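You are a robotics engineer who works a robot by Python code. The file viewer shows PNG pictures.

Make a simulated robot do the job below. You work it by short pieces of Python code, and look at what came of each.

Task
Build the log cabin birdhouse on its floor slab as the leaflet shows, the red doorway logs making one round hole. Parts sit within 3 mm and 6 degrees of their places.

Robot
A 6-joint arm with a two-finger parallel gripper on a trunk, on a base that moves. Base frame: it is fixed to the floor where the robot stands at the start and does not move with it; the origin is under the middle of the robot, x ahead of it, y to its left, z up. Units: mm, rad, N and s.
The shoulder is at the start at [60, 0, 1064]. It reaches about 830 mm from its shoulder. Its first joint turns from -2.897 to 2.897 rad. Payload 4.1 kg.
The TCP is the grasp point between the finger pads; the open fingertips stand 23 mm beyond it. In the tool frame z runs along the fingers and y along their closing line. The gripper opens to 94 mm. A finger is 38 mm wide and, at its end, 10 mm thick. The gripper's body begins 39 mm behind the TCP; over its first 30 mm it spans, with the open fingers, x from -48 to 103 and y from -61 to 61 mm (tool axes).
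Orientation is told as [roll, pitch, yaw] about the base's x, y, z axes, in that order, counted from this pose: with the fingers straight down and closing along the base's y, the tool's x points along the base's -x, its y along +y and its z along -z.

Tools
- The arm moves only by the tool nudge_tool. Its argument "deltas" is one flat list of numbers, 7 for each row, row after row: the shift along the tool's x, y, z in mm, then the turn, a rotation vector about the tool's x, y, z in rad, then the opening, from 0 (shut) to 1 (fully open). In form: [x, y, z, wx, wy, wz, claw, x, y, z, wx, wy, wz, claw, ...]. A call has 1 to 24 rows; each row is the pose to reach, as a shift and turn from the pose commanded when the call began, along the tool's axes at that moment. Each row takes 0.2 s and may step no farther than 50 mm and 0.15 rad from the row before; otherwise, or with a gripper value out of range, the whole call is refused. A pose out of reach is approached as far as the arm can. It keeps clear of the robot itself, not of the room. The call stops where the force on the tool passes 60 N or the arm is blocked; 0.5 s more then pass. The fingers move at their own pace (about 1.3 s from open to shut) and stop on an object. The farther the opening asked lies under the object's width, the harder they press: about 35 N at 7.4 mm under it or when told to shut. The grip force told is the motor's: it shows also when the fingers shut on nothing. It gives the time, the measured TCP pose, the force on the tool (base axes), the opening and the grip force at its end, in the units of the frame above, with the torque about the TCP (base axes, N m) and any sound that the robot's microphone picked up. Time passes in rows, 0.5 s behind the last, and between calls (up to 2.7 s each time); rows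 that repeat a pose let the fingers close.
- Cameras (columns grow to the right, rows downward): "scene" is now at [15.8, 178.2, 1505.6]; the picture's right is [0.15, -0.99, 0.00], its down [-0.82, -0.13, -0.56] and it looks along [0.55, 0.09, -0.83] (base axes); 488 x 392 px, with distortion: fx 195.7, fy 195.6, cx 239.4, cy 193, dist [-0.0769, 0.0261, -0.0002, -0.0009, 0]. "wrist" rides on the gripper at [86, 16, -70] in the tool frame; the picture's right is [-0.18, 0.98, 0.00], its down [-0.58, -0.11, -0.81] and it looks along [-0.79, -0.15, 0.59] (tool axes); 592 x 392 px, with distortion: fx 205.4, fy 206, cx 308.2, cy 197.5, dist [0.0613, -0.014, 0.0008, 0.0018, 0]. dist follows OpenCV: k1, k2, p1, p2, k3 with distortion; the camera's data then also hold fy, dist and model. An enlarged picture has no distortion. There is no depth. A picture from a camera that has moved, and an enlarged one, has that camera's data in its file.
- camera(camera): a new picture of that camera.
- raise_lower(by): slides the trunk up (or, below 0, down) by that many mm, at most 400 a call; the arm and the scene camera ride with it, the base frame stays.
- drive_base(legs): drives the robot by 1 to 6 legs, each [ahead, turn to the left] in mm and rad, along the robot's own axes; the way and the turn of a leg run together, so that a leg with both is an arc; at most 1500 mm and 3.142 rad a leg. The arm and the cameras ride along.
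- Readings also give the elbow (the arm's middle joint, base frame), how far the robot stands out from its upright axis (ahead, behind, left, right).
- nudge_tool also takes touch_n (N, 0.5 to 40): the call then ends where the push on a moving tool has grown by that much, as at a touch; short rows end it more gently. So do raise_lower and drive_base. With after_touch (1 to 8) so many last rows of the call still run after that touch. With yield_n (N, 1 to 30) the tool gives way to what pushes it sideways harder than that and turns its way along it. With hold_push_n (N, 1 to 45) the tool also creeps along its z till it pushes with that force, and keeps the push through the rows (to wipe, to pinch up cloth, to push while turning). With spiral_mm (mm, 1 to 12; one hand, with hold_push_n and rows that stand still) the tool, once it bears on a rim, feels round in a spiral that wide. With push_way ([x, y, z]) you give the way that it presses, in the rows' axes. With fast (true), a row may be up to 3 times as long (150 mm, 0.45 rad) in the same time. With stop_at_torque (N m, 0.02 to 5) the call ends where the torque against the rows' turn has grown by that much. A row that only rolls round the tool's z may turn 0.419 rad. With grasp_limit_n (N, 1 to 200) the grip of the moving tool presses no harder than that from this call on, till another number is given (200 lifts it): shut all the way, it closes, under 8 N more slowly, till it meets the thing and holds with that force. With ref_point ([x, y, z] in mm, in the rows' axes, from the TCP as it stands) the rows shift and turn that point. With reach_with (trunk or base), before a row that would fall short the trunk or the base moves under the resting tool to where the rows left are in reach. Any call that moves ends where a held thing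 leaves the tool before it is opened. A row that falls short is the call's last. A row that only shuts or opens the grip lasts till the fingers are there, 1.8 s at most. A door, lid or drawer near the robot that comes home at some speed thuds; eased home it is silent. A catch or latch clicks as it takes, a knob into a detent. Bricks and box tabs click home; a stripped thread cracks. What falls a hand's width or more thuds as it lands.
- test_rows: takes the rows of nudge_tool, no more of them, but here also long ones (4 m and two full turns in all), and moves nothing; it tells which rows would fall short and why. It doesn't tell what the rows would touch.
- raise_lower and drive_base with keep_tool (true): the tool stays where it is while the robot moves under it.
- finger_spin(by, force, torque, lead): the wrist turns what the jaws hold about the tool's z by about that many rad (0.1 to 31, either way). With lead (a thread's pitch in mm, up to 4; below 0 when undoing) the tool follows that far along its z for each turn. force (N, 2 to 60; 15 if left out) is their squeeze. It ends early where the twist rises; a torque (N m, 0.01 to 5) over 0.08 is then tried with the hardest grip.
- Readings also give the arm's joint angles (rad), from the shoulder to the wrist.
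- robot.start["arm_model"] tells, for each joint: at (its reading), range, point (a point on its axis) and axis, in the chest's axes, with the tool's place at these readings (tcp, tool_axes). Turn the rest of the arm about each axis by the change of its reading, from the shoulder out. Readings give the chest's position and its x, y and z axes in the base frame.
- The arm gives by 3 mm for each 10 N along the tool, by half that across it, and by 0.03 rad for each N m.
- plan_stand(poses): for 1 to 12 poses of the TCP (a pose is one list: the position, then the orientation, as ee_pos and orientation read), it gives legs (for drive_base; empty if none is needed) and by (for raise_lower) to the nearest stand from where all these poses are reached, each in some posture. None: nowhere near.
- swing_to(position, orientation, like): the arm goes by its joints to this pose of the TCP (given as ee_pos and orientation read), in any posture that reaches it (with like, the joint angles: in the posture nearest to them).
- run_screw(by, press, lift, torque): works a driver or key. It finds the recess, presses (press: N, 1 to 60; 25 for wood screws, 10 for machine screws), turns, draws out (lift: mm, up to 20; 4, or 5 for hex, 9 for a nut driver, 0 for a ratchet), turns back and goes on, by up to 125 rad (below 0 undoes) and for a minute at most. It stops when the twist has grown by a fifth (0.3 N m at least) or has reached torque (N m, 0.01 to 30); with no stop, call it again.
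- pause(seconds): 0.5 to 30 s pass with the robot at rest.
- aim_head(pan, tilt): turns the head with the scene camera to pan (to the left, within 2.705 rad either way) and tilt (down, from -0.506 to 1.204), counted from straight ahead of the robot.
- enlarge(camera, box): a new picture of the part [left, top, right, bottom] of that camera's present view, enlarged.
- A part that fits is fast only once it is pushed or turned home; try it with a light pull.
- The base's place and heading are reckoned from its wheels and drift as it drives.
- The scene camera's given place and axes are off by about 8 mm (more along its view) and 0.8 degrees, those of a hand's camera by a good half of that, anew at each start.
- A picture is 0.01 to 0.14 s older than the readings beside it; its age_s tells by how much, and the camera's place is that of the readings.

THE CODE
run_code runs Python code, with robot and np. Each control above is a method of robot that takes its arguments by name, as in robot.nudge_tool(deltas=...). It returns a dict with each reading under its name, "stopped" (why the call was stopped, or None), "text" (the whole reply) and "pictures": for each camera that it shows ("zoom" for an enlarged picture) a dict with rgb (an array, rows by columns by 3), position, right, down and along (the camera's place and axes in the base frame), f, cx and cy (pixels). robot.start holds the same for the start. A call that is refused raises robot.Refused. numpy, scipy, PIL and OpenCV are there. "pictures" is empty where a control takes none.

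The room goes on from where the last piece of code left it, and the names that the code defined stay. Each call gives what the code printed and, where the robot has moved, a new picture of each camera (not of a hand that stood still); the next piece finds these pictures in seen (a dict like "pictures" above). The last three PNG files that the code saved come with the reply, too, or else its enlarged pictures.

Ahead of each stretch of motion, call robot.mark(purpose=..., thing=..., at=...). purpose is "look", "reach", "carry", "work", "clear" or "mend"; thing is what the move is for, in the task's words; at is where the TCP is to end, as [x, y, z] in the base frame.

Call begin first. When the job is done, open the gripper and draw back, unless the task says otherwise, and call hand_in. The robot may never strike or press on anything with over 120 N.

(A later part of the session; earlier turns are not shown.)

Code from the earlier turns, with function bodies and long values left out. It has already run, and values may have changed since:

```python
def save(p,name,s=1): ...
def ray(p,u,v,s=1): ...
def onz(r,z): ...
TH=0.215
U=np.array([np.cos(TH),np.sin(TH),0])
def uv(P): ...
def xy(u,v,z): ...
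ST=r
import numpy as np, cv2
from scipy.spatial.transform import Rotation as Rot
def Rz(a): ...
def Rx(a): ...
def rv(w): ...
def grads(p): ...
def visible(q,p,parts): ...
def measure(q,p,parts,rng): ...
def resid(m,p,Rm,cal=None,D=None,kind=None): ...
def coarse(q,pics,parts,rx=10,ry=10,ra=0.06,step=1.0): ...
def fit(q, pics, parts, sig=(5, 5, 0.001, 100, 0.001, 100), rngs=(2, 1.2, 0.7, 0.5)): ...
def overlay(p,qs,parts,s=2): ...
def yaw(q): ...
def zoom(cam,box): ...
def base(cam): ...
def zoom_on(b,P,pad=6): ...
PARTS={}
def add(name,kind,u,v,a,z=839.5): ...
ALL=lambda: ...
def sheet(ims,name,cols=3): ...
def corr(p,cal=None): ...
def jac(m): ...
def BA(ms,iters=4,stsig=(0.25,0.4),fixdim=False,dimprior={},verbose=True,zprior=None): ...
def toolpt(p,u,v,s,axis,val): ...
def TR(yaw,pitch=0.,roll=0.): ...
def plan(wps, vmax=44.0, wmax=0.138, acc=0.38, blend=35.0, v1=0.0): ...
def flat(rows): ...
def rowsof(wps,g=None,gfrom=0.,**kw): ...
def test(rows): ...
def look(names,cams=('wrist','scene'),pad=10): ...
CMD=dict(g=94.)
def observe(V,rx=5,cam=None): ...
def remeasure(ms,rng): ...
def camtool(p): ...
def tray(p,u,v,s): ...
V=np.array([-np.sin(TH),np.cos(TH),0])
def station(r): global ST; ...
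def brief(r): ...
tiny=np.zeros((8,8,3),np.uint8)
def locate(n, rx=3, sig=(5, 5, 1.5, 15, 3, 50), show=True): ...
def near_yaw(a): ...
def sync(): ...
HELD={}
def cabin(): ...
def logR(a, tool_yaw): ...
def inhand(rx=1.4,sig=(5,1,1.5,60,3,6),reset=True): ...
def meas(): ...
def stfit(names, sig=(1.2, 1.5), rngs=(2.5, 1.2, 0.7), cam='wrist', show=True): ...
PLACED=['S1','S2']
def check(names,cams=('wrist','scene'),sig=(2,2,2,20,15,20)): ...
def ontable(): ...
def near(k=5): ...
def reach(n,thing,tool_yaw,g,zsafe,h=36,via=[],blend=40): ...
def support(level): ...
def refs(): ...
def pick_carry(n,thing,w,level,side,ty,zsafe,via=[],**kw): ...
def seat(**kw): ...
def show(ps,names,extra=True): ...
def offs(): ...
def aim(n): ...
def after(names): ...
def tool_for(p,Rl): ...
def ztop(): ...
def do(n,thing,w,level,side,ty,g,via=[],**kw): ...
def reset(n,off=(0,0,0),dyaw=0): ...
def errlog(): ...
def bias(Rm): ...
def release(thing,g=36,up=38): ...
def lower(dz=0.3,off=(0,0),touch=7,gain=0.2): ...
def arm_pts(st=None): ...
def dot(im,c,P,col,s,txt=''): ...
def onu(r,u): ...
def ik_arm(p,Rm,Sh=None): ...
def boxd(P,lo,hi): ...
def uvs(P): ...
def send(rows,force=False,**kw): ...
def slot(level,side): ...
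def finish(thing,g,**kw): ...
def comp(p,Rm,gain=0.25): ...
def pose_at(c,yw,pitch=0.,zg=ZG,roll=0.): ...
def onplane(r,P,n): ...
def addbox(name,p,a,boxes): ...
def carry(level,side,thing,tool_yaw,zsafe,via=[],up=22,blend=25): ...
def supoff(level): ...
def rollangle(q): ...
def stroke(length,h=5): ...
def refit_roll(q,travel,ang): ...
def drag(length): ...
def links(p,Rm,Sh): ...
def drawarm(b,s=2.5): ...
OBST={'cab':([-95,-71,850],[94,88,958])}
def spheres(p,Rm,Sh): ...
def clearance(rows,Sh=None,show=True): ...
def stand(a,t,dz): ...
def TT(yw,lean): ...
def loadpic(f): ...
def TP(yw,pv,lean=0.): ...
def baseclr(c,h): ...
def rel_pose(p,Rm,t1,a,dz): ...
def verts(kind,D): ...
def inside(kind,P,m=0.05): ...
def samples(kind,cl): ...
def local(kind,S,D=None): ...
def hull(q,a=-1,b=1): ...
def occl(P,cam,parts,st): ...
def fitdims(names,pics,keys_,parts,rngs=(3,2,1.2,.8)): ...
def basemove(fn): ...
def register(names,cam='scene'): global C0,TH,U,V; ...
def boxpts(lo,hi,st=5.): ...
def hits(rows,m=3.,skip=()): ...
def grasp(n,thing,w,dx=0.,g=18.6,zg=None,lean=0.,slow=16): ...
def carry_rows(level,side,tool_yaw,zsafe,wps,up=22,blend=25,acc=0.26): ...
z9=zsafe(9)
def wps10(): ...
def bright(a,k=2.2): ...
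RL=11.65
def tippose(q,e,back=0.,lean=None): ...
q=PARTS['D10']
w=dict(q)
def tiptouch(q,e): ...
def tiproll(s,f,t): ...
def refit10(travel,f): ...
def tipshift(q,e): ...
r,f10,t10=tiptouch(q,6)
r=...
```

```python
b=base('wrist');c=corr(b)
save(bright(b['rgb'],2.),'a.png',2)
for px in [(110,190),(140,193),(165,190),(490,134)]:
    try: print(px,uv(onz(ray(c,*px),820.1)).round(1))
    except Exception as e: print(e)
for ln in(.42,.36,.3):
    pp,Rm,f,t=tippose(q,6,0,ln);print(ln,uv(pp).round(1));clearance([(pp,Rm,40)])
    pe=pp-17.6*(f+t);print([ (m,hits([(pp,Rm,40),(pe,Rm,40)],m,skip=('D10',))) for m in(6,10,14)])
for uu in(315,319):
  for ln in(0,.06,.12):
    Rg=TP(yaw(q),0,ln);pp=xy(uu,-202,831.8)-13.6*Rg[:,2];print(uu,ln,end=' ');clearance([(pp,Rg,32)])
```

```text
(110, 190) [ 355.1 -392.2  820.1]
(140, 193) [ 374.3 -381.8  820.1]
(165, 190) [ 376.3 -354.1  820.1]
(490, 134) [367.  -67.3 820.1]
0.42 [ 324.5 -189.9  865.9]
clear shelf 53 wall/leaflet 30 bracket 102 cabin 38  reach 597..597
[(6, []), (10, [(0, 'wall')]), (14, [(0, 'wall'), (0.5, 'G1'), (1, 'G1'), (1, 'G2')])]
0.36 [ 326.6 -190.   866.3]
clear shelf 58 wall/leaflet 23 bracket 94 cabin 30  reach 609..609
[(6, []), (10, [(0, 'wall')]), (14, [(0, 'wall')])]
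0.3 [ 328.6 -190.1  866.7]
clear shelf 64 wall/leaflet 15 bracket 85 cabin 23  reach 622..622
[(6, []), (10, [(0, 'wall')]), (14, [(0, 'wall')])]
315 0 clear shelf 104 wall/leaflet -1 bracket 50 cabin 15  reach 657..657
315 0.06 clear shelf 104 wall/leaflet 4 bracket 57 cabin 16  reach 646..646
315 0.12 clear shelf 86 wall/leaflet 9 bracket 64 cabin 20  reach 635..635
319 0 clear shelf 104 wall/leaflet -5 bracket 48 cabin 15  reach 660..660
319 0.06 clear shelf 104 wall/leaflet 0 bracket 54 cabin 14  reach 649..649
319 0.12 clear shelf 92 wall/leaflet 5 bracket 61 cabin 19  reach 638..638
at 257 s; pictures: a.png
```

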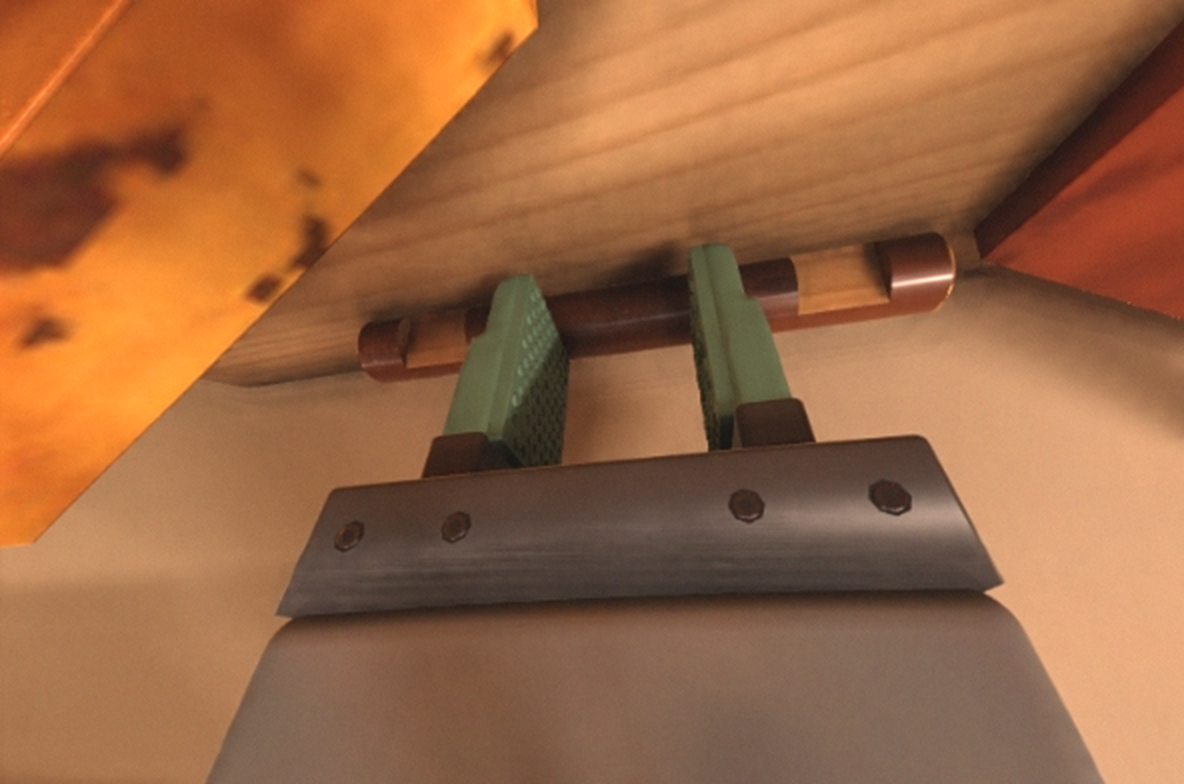

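```python
LN=0.34
robot.mark(purpose='mend',thing='dark log that rolled to the wall',at=[float(x) for x in tippose(q,6-17.4)[0]-17.4*f10])
r=tipshift(q,6);VV=refit10(0,f10)
if abs(rollangle(q)+93)<10:
    r,f10,t10=tiptouch(q,6)
    if np.linalg.norm(r['contact_force'])<15 and r['stopped']:
        s=np.radians(180+rollangle(q))*RL*0.985;print('stroke',s)
        p0=CMD['p'].copy();ss=np.array([.06,.17,.33,.52,.7,.85,.95,1])*s
        r=send([(p0-(f10+t10)*x,CMD['R'],40) for x in ss],hold_push_n=3);VV=refit10(s,f10)
```

```text
clear shelf 47 wall/leaflet 24 bracket 95 cabin 29  reach 575..612
t 258.3 uvz [ 323.9 -190.1  869.1] rpy [-0.005 -0.336  0.159] err [ 0.8 -0.3 -2.5] [5. 2. 5.] raw-cam [-0.7  0.   0.9] F [0.1, 0.2, -0.1] grip 40.4 0.0 chest 844.4 stop None
  >> stops so far: 1
[ 329.05 -190.04  830.9 ] 1.5123 roll deg -103.5 (37, 172, 0.12)
at 258 s; pictures: scene, wrist, a.png
```

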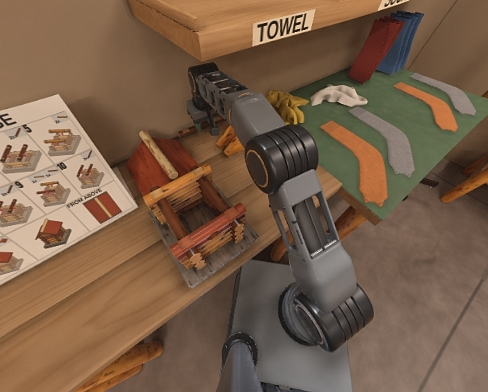

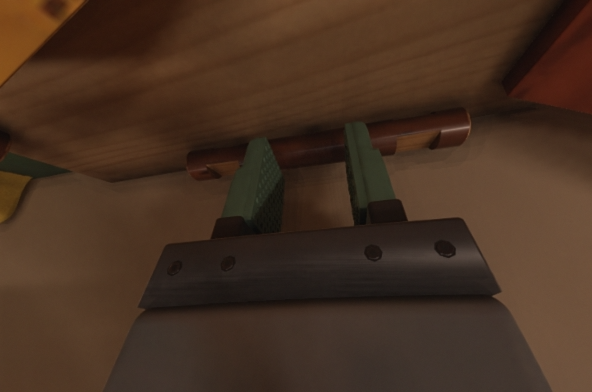

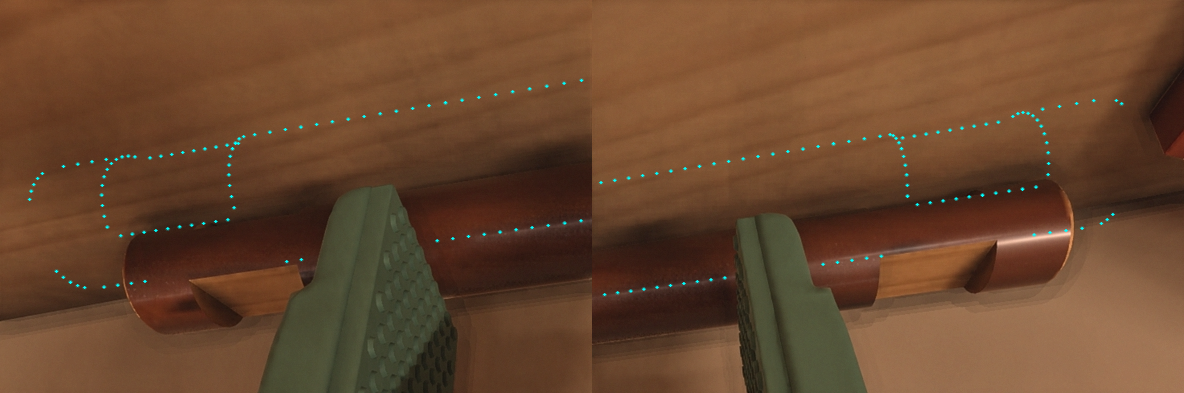

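```python
def search10(us,rolls_from_u=None):
    best=None
    w0=dict(q);w0['p']=xy(348,-191,831.4);w0['R']=Rz(TH+1.52)
    PARTS['D10'].update(p=w0['p'].copy(),R=w0['R'].copy())
    VV=look(['D10'],cams=('wrist',),pad=22)['D10']
    for u in us:
        for ro in(-25,0,25):
            w=dict(q);w['p']=xy(u,-191,831.3);w['R']=Rz(TH+1.52)@Rx(np.radians(ro))
            fit(w,VV,ALL(),sig=(8,8,1.,400,5,50),rngs=(3,2,1.5,1,.7,.5))
            if best is None or w['fit'][0]>best['fit'][0]: best=w
    print(uv(best['p']).round(2),round(yaw(best)-TH,4),'roll',rollangle(best).round(1),best['fit'])
    q.update(p=best['p'].copy(),R=best['R'].copy())
    sheet([overlay(dict(p,rgb=bright(p['rgb'],1.6)),[q],ALL(),1) for p in VV[:3]],'a.png',2)
search10([344,348,352,356]);print(ST['time_s'])
```

```text
[ 351.82 -191.31  831.33] 1.5251 roll 1.0 (157, 191, 0.11)
258.3
at 258 s; pictures: a.png
```

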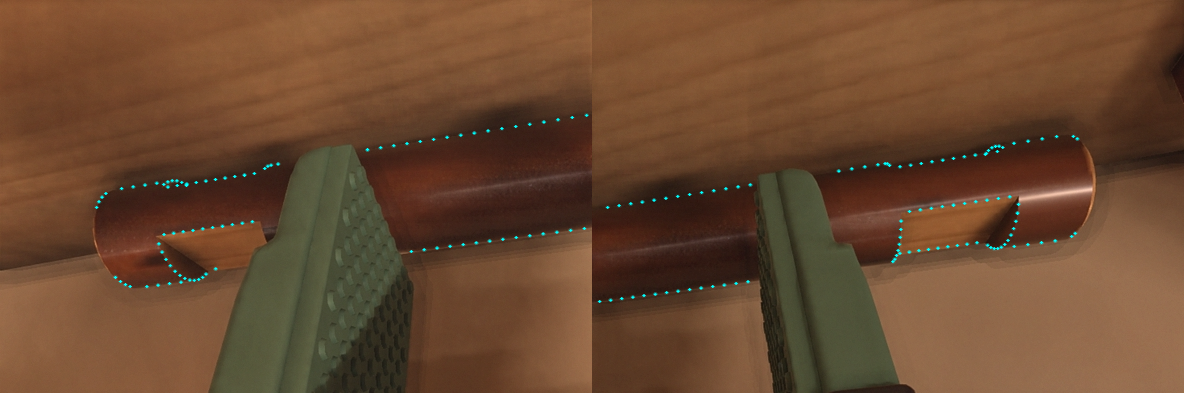

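```python
LN=0.42
def tiptouch2(q,e):
    p,Rm,f,t=tippose(q,e);p=p+[0,0,q['p'][2]-831.8];z=Rm[:,2];mp,mR=meas();pc=p-0.6*(mp-CMD['p']);Rc=(CMD['R']@mR.T)@Rm
    a=CMD['p'].copy();hv=pc-4.5*z;wv=Rot.from_matrix(Rc@CMD['R'].T).as_rotvec()
    rows=[(a+(hv-a)*k,rv(wv*k)@CMD['R'],40) for k in(.12,.35,.6,.85)]+[(pc-b*z,Rc,40) for b in (4,2.4,1.1,0,-1,-2,-3)]
    r=send(rows,touch_n=2);mp,mR=meas();print('past nominal',((mp-p)@z).round(2),'along t',((mp-p)@t).round(2),'far corner',uv(mp+23*z+19*t).round(1));return r,f,t,(mp-p)@t
robot.mark(purpose='mend',thing='dark log that rolled to the wall',at=[float(x) for x in tippose(q,4.5-22)[0]-22*f10])
r,f10,t10,et=tiptouch2(q,4.8)
print(r['stopped'],r['contact_force'])
if np.linalg.norm(r['contact_force'])<15 and r['stopped']:
    s=17.5+4.8+min(et,1);print('stroke',s)
    p0=CMD['p'].copy();ss=np.array([.05,.16,.33,.53,.72,.87,.96,1])*s
    r=send([(p0-(f10+t10)*x,CMD['R'],40) for x in ss],hold_push_n=2.5);VV=refit10(s,f10)
```

```text
clear shelf 56 wall/leaflet 12 bracket 90 cabin 26  reach 611..613
t 260.6 uvz [ 342.3 -190.9  864.6] rpy [ 0.001 -0.422  0.156] err [-0.  -0.3 -0. ] [ 6. -1.  3.] raw-cam [-0.2  0.1  0.5] F [0.6, -1.3, -0.3] grip 40.5 0.2 chest 844.4 stop stopped in row 9: the force on the tool changed by as much as was asked; the commanded pose now lies on the row's line, as far along as the tool got
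  >> 
past nominal 0.35 along t 0.07 far corner [ 369.  -192.1  851.4]
stopped in row 9: the force on the tool changed by as much as was asked; the commanded pose now lies on the row's line, as far along as the tool got [0.6, -1.3, -0.3]
stroke 22.368047858830884
clear shelf 50 wall/leaflet 14 bracket 92 cabin 27  reach 569..611
t 262.8 uvz [ 300.1 -189.   855.3] rpy [ 0.001 -0.429  0.157] err [ 0.5 -0.2 -0.3] [ 8. -7.  4.] raw-cam [-0.4 -0.5  0.4] F [-1.3, -1.7, 5.2] grip 40.5 0.2 chest 844.4 stop None
  >> stops so far: 1
[ 330.62 -189.6   831.44] 1.5264 roll deg -106.1 (133, 150, 0.06)
at 263 s; pictures: scene, wrist, a.png
```

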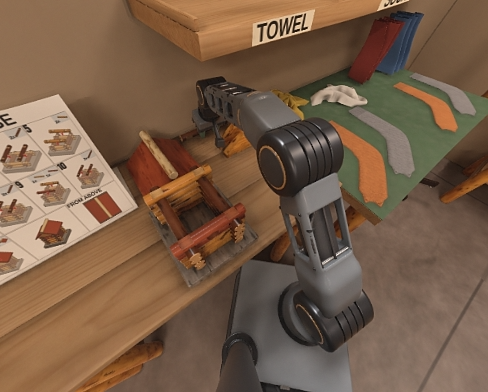

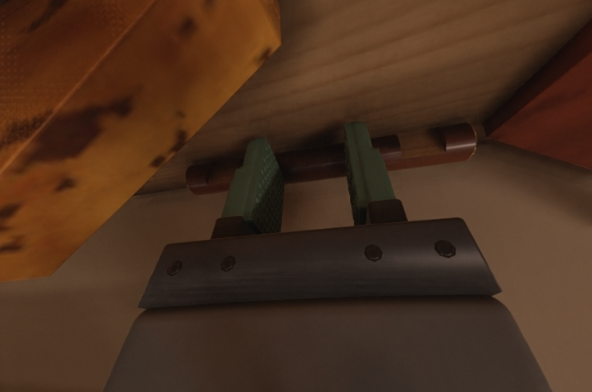

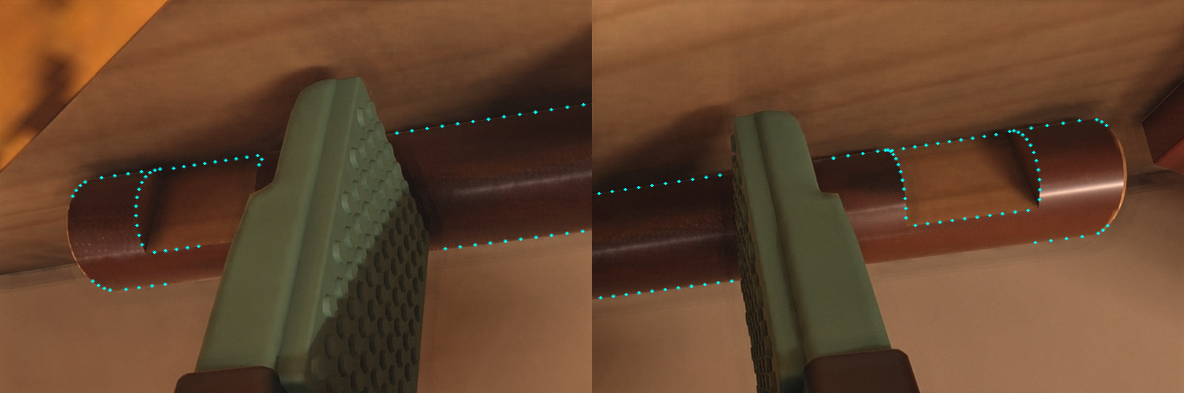

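```python
LN=0.36
p0=CMD['p'].copy();R_=CMD['R'];z0=R_[:,2]
ph,Rh,f_,t_=tippose(q,2,10);ph=ph+[0,0,q['p'][2]-831.8];mp,mR=meas();phc=ph-(mp-CMD['p'])+[0,0,1.];Rhc=(CMD['R']@mR.T)@Rh
rows=[(p0-b*z0-c*t10,R_,40) for b,c in((.8,.4),(2,1.),(3.8,1.6),(6.5,2),(9.5,1.8))]
a=p0-12*z0
rows+=[(a+.12*(phc-a),R_,40),(a+.45*(phc-a),Rhc,40),(a+.83*(phc-a),Rhc,40),(phc,Rhc,40)]
print(hits(rows,5,skip=('D10',)))
robot.mark(purpose='mend',thing='dark log that rolled to the wall',at=[float(x) for x in ph])
r=send(rows)
def search10(u0,ro0,us):
    best=None;y0=yaw(q);v0=uv(q['p'])[1]
    q.update(p=xy(u0,v0,831.4),R=Rz(y0)@Rx(np.radians(ro0)))
    VV=look(['D10'],cams=('wrist',),pad=22)['D10']
    for u in us:
        w=dict(q);w['p']=xy(u,v0,831.3);w['R']=Rz(y0)@Rx(np.radians(ro0)+(u-u0)/RL)
        fit(w,VV,ALL(),sig=(8,8,1.,400,5,50),rngs=(3,2,1.5,1,.7,.5))
        if best is None or w['fit'][0]>best['fit'][0]: best=w
    print(uv(best['p']).round(2),round(yaw(best)-TH,4),'roll',rollangle(best).round(1),best['fit'])
    q.update(p=best['p'].copy(),R=best['R'].copy())
    sheet([overlay(dict(p,rgb=bright(p['rgb'],1.6)),[q],ALL(),1) for p in VV[:3]],'a.png',2)
search10(330.6,-106,np.arange(309.6,356,3))
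```

```text
[]
t 264.9 uvz [ 316.5 -189.6  873.6] rpy [-0.001 -0.35   0.157] err [ 0.1 -0.9 -1.7] [5. 3. 2.] raw-cam [ 0.3 -0.4 -0.7] F [-0.6, 0.0, 0.2] grip 40.9 0.2 chest 844.4 stop None
  >> stops so far: 1
[ 327.29 -190.3   832.24] 1.5242 roll -120.4 (188, 227, 0.11)
at 265 s; pictures: scene, wrist, a.png
```

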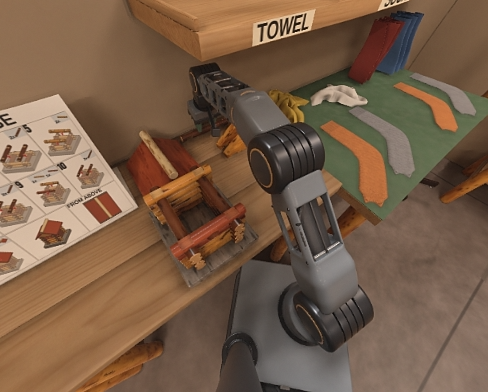

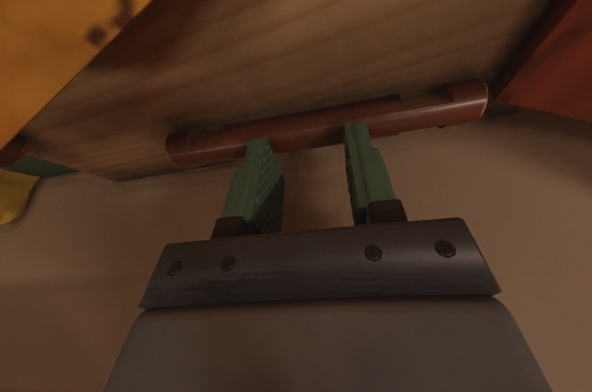

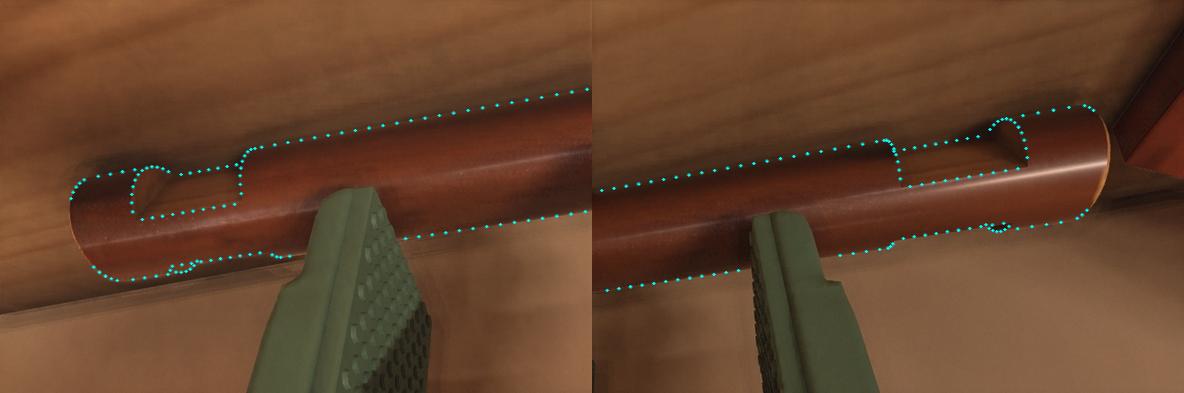

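```python
def tiptouch3(q,e):
    p,Rm,f,t=tippose(q,e);z=Rm[:,2];mp,mR=meas();pc=p-0.5*(mp-CMD['p']);Rc=CMD['R'];h=(pc-CMD['p'])@z
    rows=[(pc-b*z,Rc,40) for b in (6,3.8,2.2,1,0,-1,-2,-3) if b<h-1.5]
    r=send(rows,touch_n=2);mp,mR=meas();print('past nominal',((mp-p)@z).round(2),'along t',((mp-p)@t).round(2));return r,f,t
s=np.radians(180+rollangle(q))*RL*1.02
robot.mark(purpose='mend',thing='dark log that rolled to the wall',at=[float(x) for x in tippose(q,3-s)[0]-s*f10])
r,f10,t10=tiptouch3(q,3)
if np.linalg.norm(r['contact_force'])<15 and r['stopped']:
    p0=CMD['p'].copy();ss=np.array([.08,.22,.42,.62,.8,.94,1])*s
    r=send([(p0-(f10+t10)*x,CMD['R'],40) for x in ss],hold_push_n=2.5);VV=refit10(s,f10)
```

```text
t 266.6 uvz [ 319.4 -188.8  865. ] rpy [ 0.    -0.35   0.159] err [0.8 0.8 0.3] [6. 3. 3.] raw-cam [-0.8 -1.4  1.6] F [0.6, 0.1, 0.5] grip 40.9 0.1 chest 844.4 stop stopped in row 6: the force on the tool changed by as much as was asked; the commanded pose now lies on the row's line, as far along as the tool got
  >> 
past nominal 0.75 along t 1.27
t 268.3 uvz [ 295.1 -189.   861.2] rpy [ 0.    -0.356  0.156] err [ 0.6 -0.6  0.9] [ 7. -3.  1.] raw-cam [-1.8  0.4 -0.2] F [-0.3, 0.8, 4.3] grip 40.9 0.0 chest 844.4 stop None
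  >> stops so far: 1
[ 315.8  -189.62  832.32] 1.525 roll deg 179.2 (167, 177, 0.09)
at 268 s; pictures: scene, wrist, a.png
```

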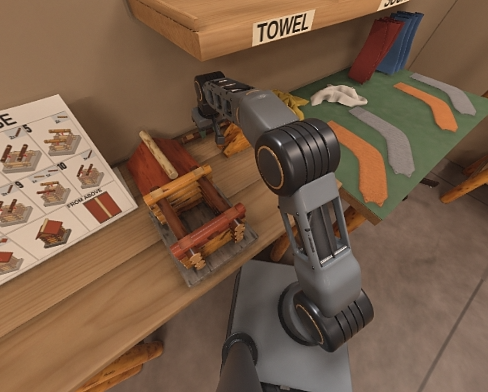

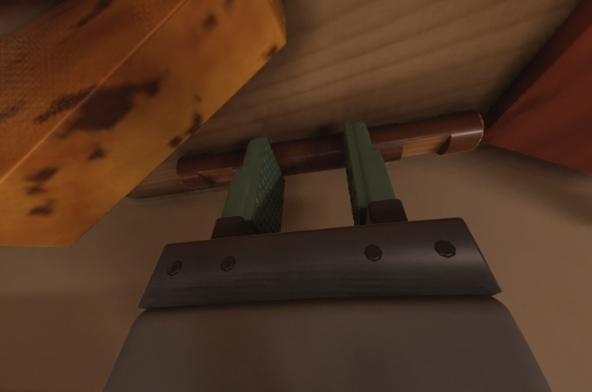

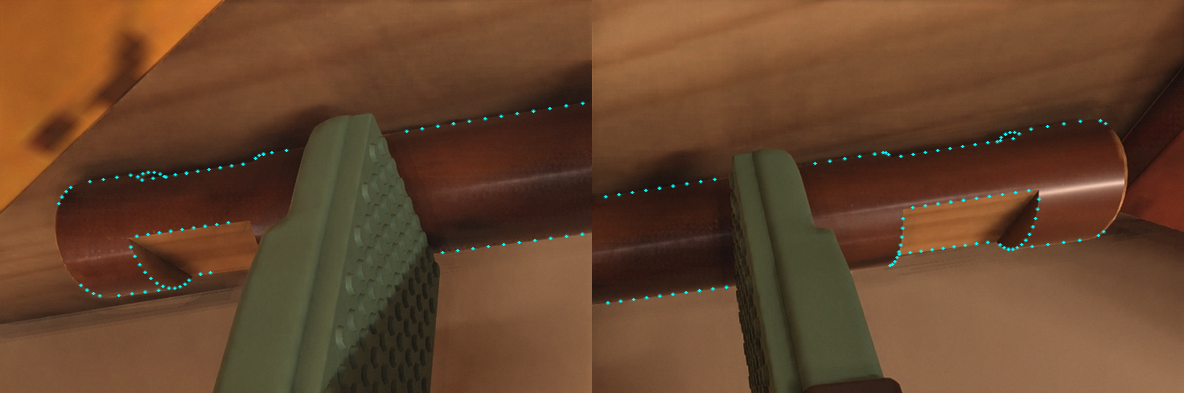

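```python
a_=yaw(q);q['R']=Rz(a_);q['p'][2]=831.8;print(a_-TH)
LG=0.07
Rg=TP(a_,0,LG);pg=q['p']-14.1*Rg[:,2]-8*q['R'][:,0];hov=pg-30*Rg[:,2]
p0=CMD['p'].copy();R_=CMD['R'];z0=R_[:,2]
pre=[(p0-b*z0,R_,40) for b in(.8,2,4,7.5)]
sv=dict(CMD);CMD['p']=pre[-1][0]
rows=pre+rowsof([(p0-26*z0+[0,0,4],R_,10),(xy(297,-194,897),TP(TH+.8,0,.2),14),(hov+[0,0,14]-4*U,Rg,8),(hov-bias(Rg),Rg)],g=31,acc=.33)
CMD.update(sv)
print(len(rows),uv(pg).round(1));clearance(rows);print(hits(rows[4:],4));print(test(rows))
print(test([(pg,Rg,31)]));clearance([(pg,Rg,31)]);print(hits([(pg,Rg,31)],2,skip=('D10',)))
save(tiny,'t.png')
```

```text
1.5249922588648825
19 [ 314.4 -197.6  845.9]
clear shelf 34 wall/leaflet 8 bracket 63 cabin 14  reach 578..651
[]
every row is in reach
None
every row is in reach
None
clear shelf 100 wall/leaflet 5 bracket 61 cabin 16  reach 644..644
[]
at 268 s; pictures: scene, wrist, t.png
```

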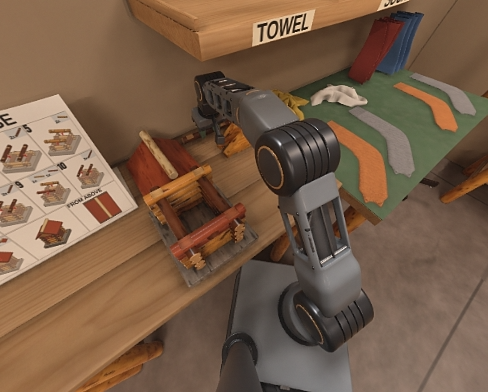

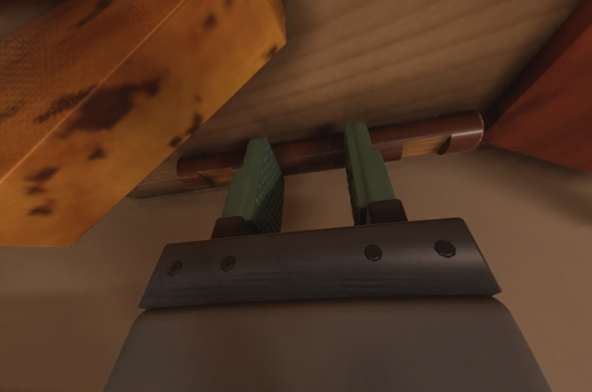

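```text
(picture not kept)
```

```python
hov=pg-26*Rg[:,2]
sv=dict(CMD);CMD['p']=pre[-1][0]
rows=pre+rowsof([(p0-26*z0+[0,0,4],R_,10),(xy(296,-196,895),TP(TH+.8,0,.22),14),(hov+[0,0,13]-6*U,TP(a_,0,.13),8),(hov-bias(Rg)-1*U,TP(a_,0,.08))],g=31,acc=.33)
CMD.update(sv);o=clearance(rows);hh=hits(rows[4:],4);print(hh)
if not hh:
    robot.mark(purpose='reach',thing='dark log',at=[float(x) for x in pg])
    r=send(rows,force=o[:,:4].min()>4 and o[:,4].max()<651);errlog()
    stfit(['G1','G2','T'])
    w,ms=locate('D10',2,sig=(5,5,1.5,150,3,50))
    VV=look(['D10'],cams=('wrist',))['D10'];sheet([overlay(dict(p,rgb=bright(p['rgb'],1.6)),[w],ALL(),1) for p in VV[:3]],'a.png',2)
```

```text
clear shelf 34 wall/leaflet 9 bracket 64 cabin 18  reach 578..646
[]
clear shelf 34 wall/leaflet 9 bracket 64 cabin 18  reach 578..646
t 272.5 uvz [ 311.8 -197.6  871.2] rpy [-0.076 -0.008  1.736] err [ 1.2 -0.3 -0.6] [4. 4. 7.] raw-cam [-1.6  0.6  0.1] F [0.4, -0.1, -0.1] grip 31.4 0.0 chest 844.4 stop None
  >> stops so far: 1
true err [ 1.1 -0.5 -0.6] [4. 4. 7.]
stop fit wrist [ 3.3  0.9  1.5  1.3  1.1 -1.5] 346 0.11 0.28
D10 seen at [ 313.4 -188.5  832.4] shift [-2.4  1.1  0.6] dyaw 1 roll 10 (205, 209, 0.07)
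at 273 s; pictures: scene, wrist, a.png
```

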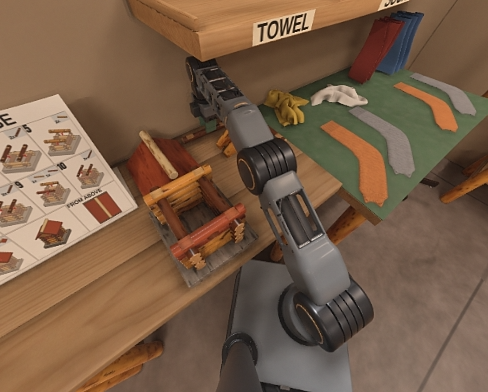

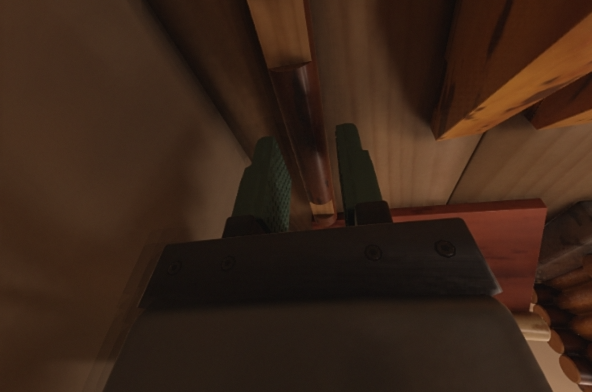

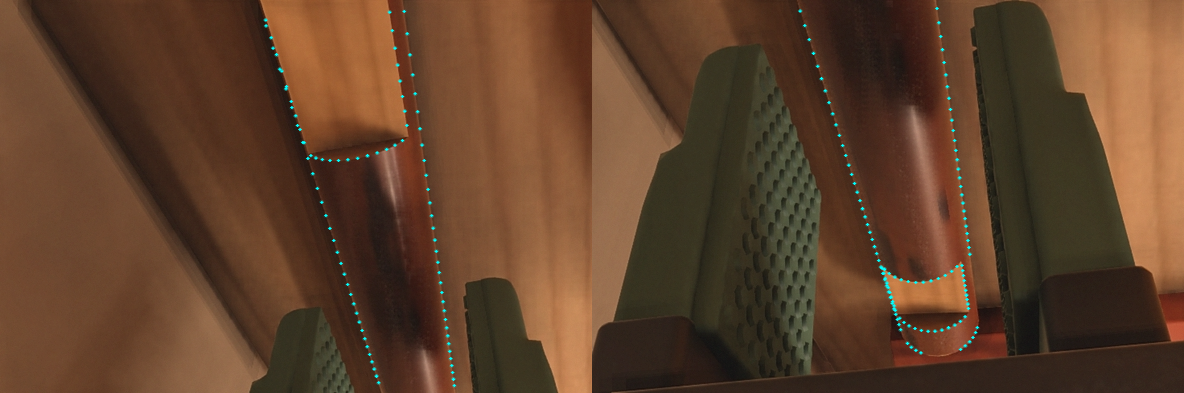

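```python
mp,mR=meas();e=mp-CMD['p']-bias(CMD['R']);print('e',(uv(CMD['p']+e)-uv(CMD['p'])).round(1),'bias',(bias(CMD['R'])@U).round(1),(bias(CMD['R'])@V).round(1))
CMD['p']=CMD['p']+0.65*e
def grasp2(n,thing,w,dx=0.,zg=13.6,lean=0.,lim=9,slow=16,force=False):
    a=near_yaw(yaw(w));Rg=rv(-V*lean)@TR(a);p=w['p']-zg*Rg[:,2]+dx*w['R'][:,0]
    pc,Rc=comp(p,Rg);h=CMD['p'][2]-pc[2]
    rows=rowsof([(pc-(h-7)*Rc[:,2],Rc,3),(pc,Rc)],vmax=slow,acc=0.45)
    rows+=[(pc,Rc,CMD['g']),(pc,Rc,0)]
    robot.mark(purpose='reach',thing=thing,at=[float(x) for x in p]);r=send(rows,force=force,grasp_limit_n=lim)
    fl=w['R'][2,2]<0
    HELD.update(n=n,flip=fl,p=Rg.T@(w['p']-p),R=Rg.T@Rz(yaw(w))@(Rx(np.pi) if fl else np.eye(3)));sync()
    return r
w['p'][2]=832.1
q.update(p=w['p'].copy(),R=w['R'].copy())
r=grasp2('D10','dark log',w,dx=-8,zg=14.0,lean=LG,force=True)
stfit(['G1','G2','T']);ps=inhand();print(uv(q['p']).round(1),r['grip_width'],r['grip_force'],r['contact_force'])
sheet([overlay(dict(p,rgb=bright(p['rgb'],1.6)),[q],ALL(),1) for p in ps[:3]],'a.png',2)
```

```text
e [-2.7  2.3 -1.1] bias 0.9 -0.5
clear shelf 82 wall/leaflet 8 bracket 64 cabin 17  reach 640..643
t 274.9 uvz [ 314.9 -199.2  843.8] rpy [-0.069 -0.012  1.734] err [ 4.3 -2.4 -2.3] [9. 3. 6.] raw-cam [-1.6 -0.   1.9] F [-0.5, 0.3, 0.6] grip 22.5 8.5 chest 844.4 stop None
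  >> mean force: [0.0, 0.02, -0.01]
  >> stops so far: 1
stop fit wrist [ 0.   1.3 -0.7 -0.6  0.1  0.5] 127 0.16 0.47
in hand [-8.71 -0.05 12.35] [-64.   5.   0.] (91, 93, 0.06)
[ 316.1 -190.1  833.1] 22.5 8.5 [-0.5, 0.3, 0.6]
at 275 s; pictures: scene, wrist, a.png
```

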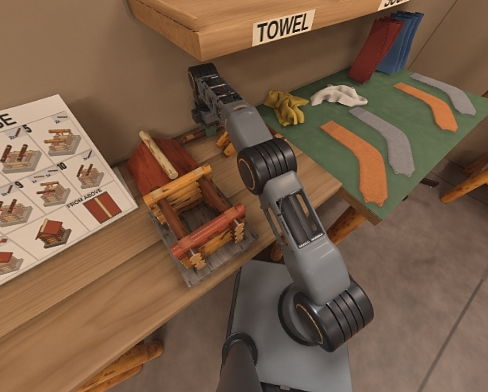

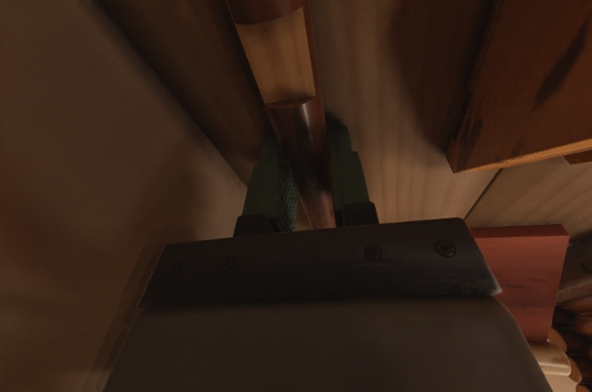

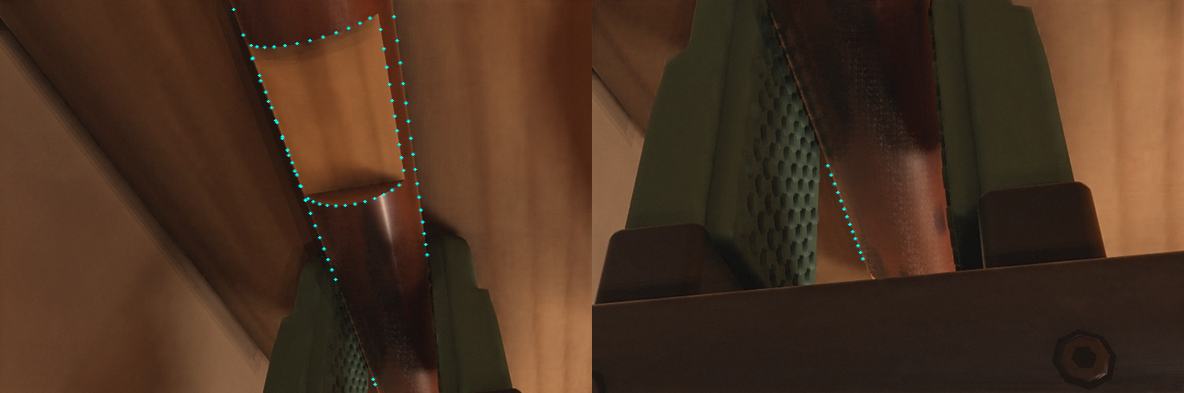

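```python
p0=CMD['p'].copy();R_=CMD['R'];z0=R_[:,2]
print(z9)
pt9=slot(9,1)[0]+[0,0,13]
robot.mark(purpose='carry',thing='dark log',at=[float(x) for x in pt9])
r=send([(p0-b*z0,R_,0) for b in(1,3,6.5,11,15,17)],force=True)
ps=inhand();print(uv(q['p']).round(1),r['grip_width'],r['grip_force'],r['contact_force'],r['stopped'])
def wps10(): return [(xy(305,-190,880),TP(a_,0,.12),12),(xy(290,-152,907),TP(a_,0,.14),14),(xy(240,-148,907),TP(a_,0,0),20),(xy(150,-150,906),TP(a_,0,-.08),12),(xy(118,-205,890),TP(a_,0,-.04),15),(xy(10,-215,898),TP(a_-.3,0,0),40),(xy(-35,-195,z9),TR(TH+.7),40),(xy(-25,-60,z9+2),TR(TH+.1),40)]
rows,pt=carry_rows(9,1,TH,z9,wps10(),acc=.3);print(len(rows));o=clearance(rows);print(o.round(0).T);print(hits(rows[1:],5));print(test(rows[:24]))
```

```text
1000
clear shelf 86 wall/leaflet 8 bracket 64 cabin 17  reach 640..644
t 276.4 uvz [ 311.4 -198.1  863.2] rpy [-0.07  -0.013  1.735] err [ 1.8 -1.8  0.2] [10.  2.  6.] raw-cam [ 0.  -0.7  0.3] F [0.0, -0.3, -1.0] grip 22.5 8.7 chest 844.4 stop None
  >> stops so far: 1
in hand [-8.76 -0.06 12.56] [-59.   5.  -0.] (97, 98, 0.06)
[ 312.7 -189.2  850.8] 22.5 8.7 [0.0, -0.3, -1.0] None
23
clear shelf 14 wall/leaflet 14 bracket 72 cabin 17  reach 413..639
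[[ 76.  57.  36.  24.  15.  14.  23.  36.  49.  54.  49.  43.  45.  51.  55.  55.  53.  50.  51.  68.  93. 111. 114.]
 [ 14.  23.  38.  71. 110. 150. 177. 208. 251. 294. 315. 329. 342. 351. 354. 351. 348. 345. 341. 336. 332. 329. 329.]
 [ 72.  90. 101. 108. 108. 107.  88.  73.  79.  97. 105. 110. 119. 131. 145. 161. 181. 202. 229. 265. 295. 315. 318.]
 [ 17.  18.  25.  42.  68.  92. 108. 123. 126. 126. 126. 126. 126. 126. 126. 126. 126. 126. 126. 126. 126. 126. 126.]
 [639. 631. 621. 603. 572. 539. 513. 485. 450. 419. 413. 419. 428. 434. 436. 436. 437. 440. 446. 458. 470. 478. 474.]]
[]
every row is in reach
None
at 276 s; pictures: scene, wrist, 2147_zoom.png, 2148_zoom.png
```

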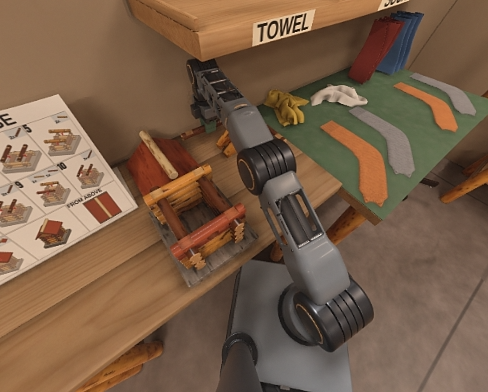

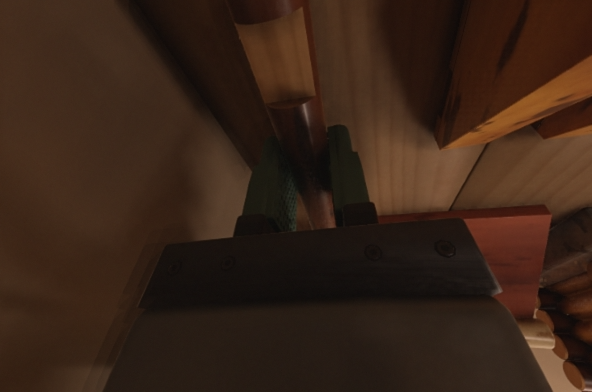

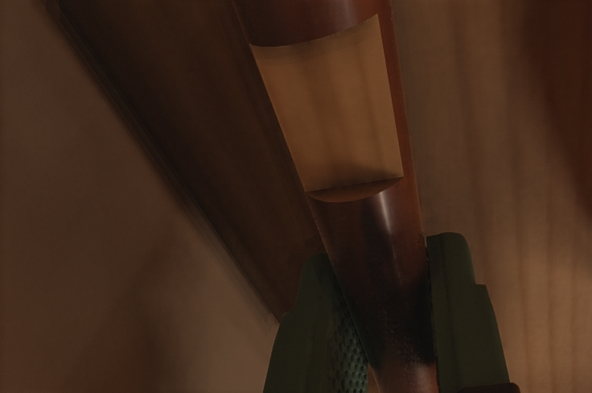

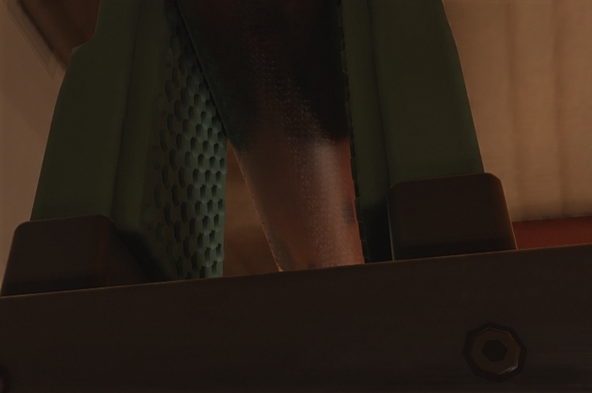

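```python
def tool_for(p,Rl):
    H=HELD['R'];x=H[:,0].copy()
    if abs(x[2])<0.015: x[2]*=0.5;x/=np.linalg.norm(x)
    y=np.array([0,1.,0])*np.sign(H[1,1]);y-=x*(x@y);y/=np.linalg.norm(y)
    if y@H[:,1]>np.cos(0.03): H=np.stack([x,y,np.cross(x,y)],1)
    Rm=Rl@H.T;return p-Rm@HELD['p'],Rm
rows,pt=carry_rows(9,1,TH,z9,wps10(),acc=.27);print(len(rows),uv(pt).round(1));hh=hits(rows[1:],5);print(hh)
if len(rows)>24: rows,pt=carry_rows(9,1,TH,z9,wps10(),acc=.3)
if not hh:
    robot.mark(purpose='carry',thing='dark log',at=[float(x) for x in pt]);r=send(rows);sync()
    stfit(refs());ps=inhand();offs();show(ps,['D10']+PLACED[-2:])
```

```text
23 [-10.5  59.  970. ]
[]
clear shelf 14 wall/leaflet 14 bracket 72 cabin 17  reach 413..639
t 281.4 uvz [ -9.6  55.  993.6] rpy [-0.056 -0.007  0.222] err [ 2.  -4.2  1.5] [ 4. -1.  2.] raw-cam [-0.3 -0.   0.3] F [0.7, 0.0, 0.0] grip 22.5 8.8 chest 844.4 stop None
  >> stops so far: 1
stop fit wrist [ 1.7 -0.7 -1.1  0.6 -1.4 -0. ] 507 0.09 0.2
in hand [-8.86  0.07 12.39] [-67.   6.  -2.] (121, 124, 0.07)
log - place: u,v,z [-0.04 -2.06 23.61] yaw 2.5 pitch 0.8 roll 10 | true err [ 0.1 -2.8  1.4] [ 3. -1.  1.]
at 281 s; pictures: scene, wrist, a.png
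```

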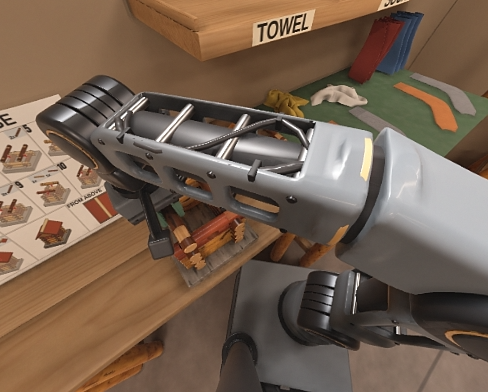

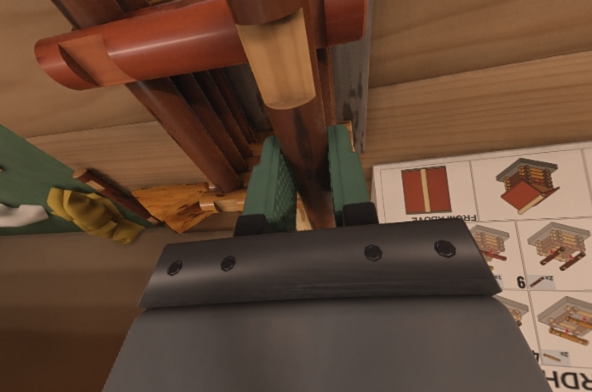

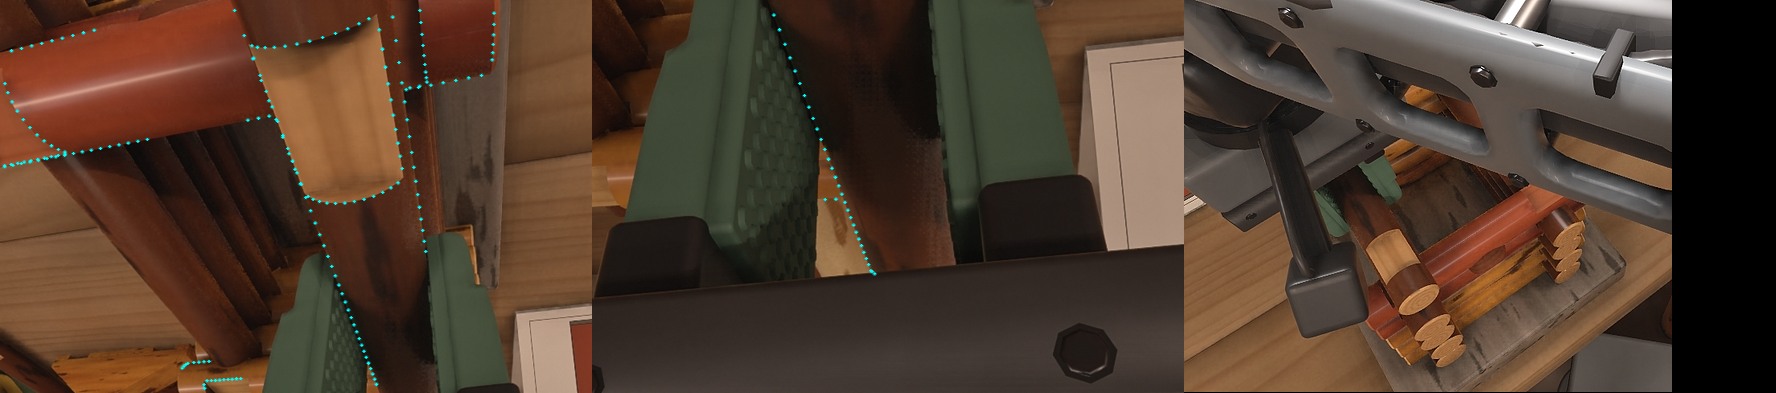

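```python
mp,mR=meas();e=mp-CMD['p']-bias(CMD['R']);print('e',np.round([e@U,e@V,e[2]],1))
CMD['p']=CMD['p']+0.6*e*[1,1,.4]
o_=supoff(9);print(o_)
r,d,ps=seat(off=o_);print(r['contact_force'],r['stopped']);show(ps,['D10']+PLACED[-2:])
```

```text
e [-0.1 -2.2  1.4]
[-0.  0.]
t 283.0 uvz [-10.   57.1 971.4] rpy [-0.06  -0.001  0.222] err [ 1.3 -2.1  1.2] [6. 6. 4.] raw-cam [1.  0.4 1. ] F [-0.9, 0.6, 1.1] grip 22.5 8.5 chest 844.4 stop None
  >> stops so far: 1
stop fit wrist [ 2.2 -0.7 -0.3 -1.2 -1.  -0.8] 488 0.12 0.31
in hand [-8.76 -0.07 12.54] [-68.   5.   1.] (120, 125, 0.05)
log - place: u,v,z [0.25 0.2  0.95] yaw 1.3 pitch -2.9 roll 7 | true err [ 0.6 -0.3  0.8] [5. 5. 4.]
[-0.9, 0.6, 1.1] None
at 283 s; pictures: scene, wrist, a.png
```

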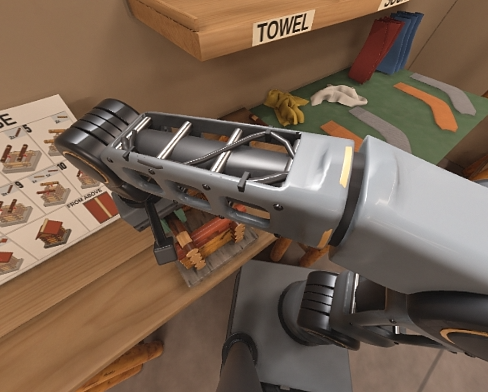

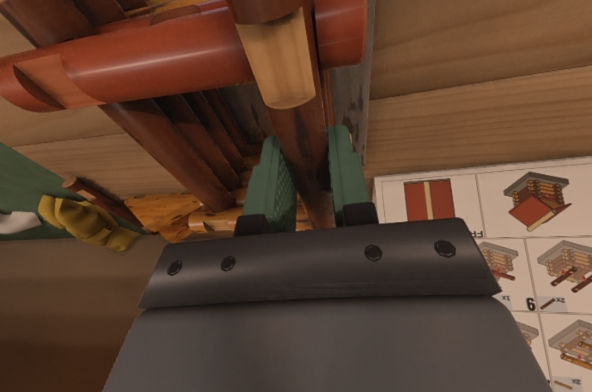

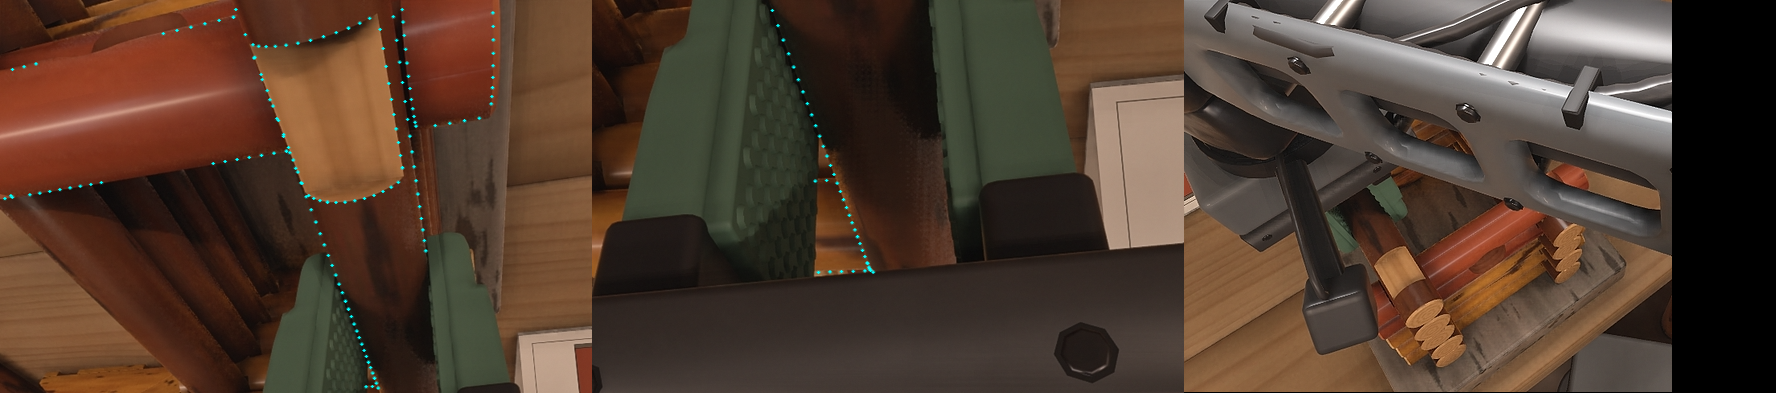

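```python
release('dark log',g=34);VV=after(PLACED[-4:]);OBST['cab'][1][2]=970
show(VV['D10'],['D10']+PLACED[-3:-1]);errlog()
for n in('D9','G1','G2','T'): print(n,uv(PARTS[n]['p']).round(1),round(yaw(PARTS[n])-TH,3))
```

```text
t 284.8 uvz [ -10.6   57.1 1008.2] rpy [-0.061 -0.005  0.223] err [ 0.7 -2.2  0.1] [6. 2. 5.] raw-cam [1.1 2.2 1.3] F [1.3, -1.0, 0.2] grip 33.9 0.1 chest 844.4 stop None
  >> stops so far: 1
stop fit wrist [-0.3 -0.2  1.3  0.5  1.4  0.1] 236 0.08 0.38
nothing seen
D8 (7, -1) off [-0.   0.2 -0.4] yaw 2 pitch -1 roll -1 (76, 119, 0.21)
L6 (8, 1) off [-1.8 -1.2  0.3] yaw -7 pitch 0 roll -4 (48, 59, 0.06)
R2 (8, -1) off [ 0.1 -2.  -0.5] yaw -5 pitch -2 roll -3 (124, 135, 0.06)
D10 (9, 1) off [-0.2 -0.6  0. ] yaw -3 pitch -2 roll -2 (137, 236, 0.15)
true err [ 1.1 -2.7 -0.9] [7. 3. 6.]
D9 [ 201.6 -374.4  831.8] 0.017
G1 [ 181.2 -257.9  820.1] 1.6
G2 [ 232.2 -259.8  820.1] 1.647
T [232.6   6.9 904. ] 0.036
at 285 s; pictures: scene, wrist, a.png
```

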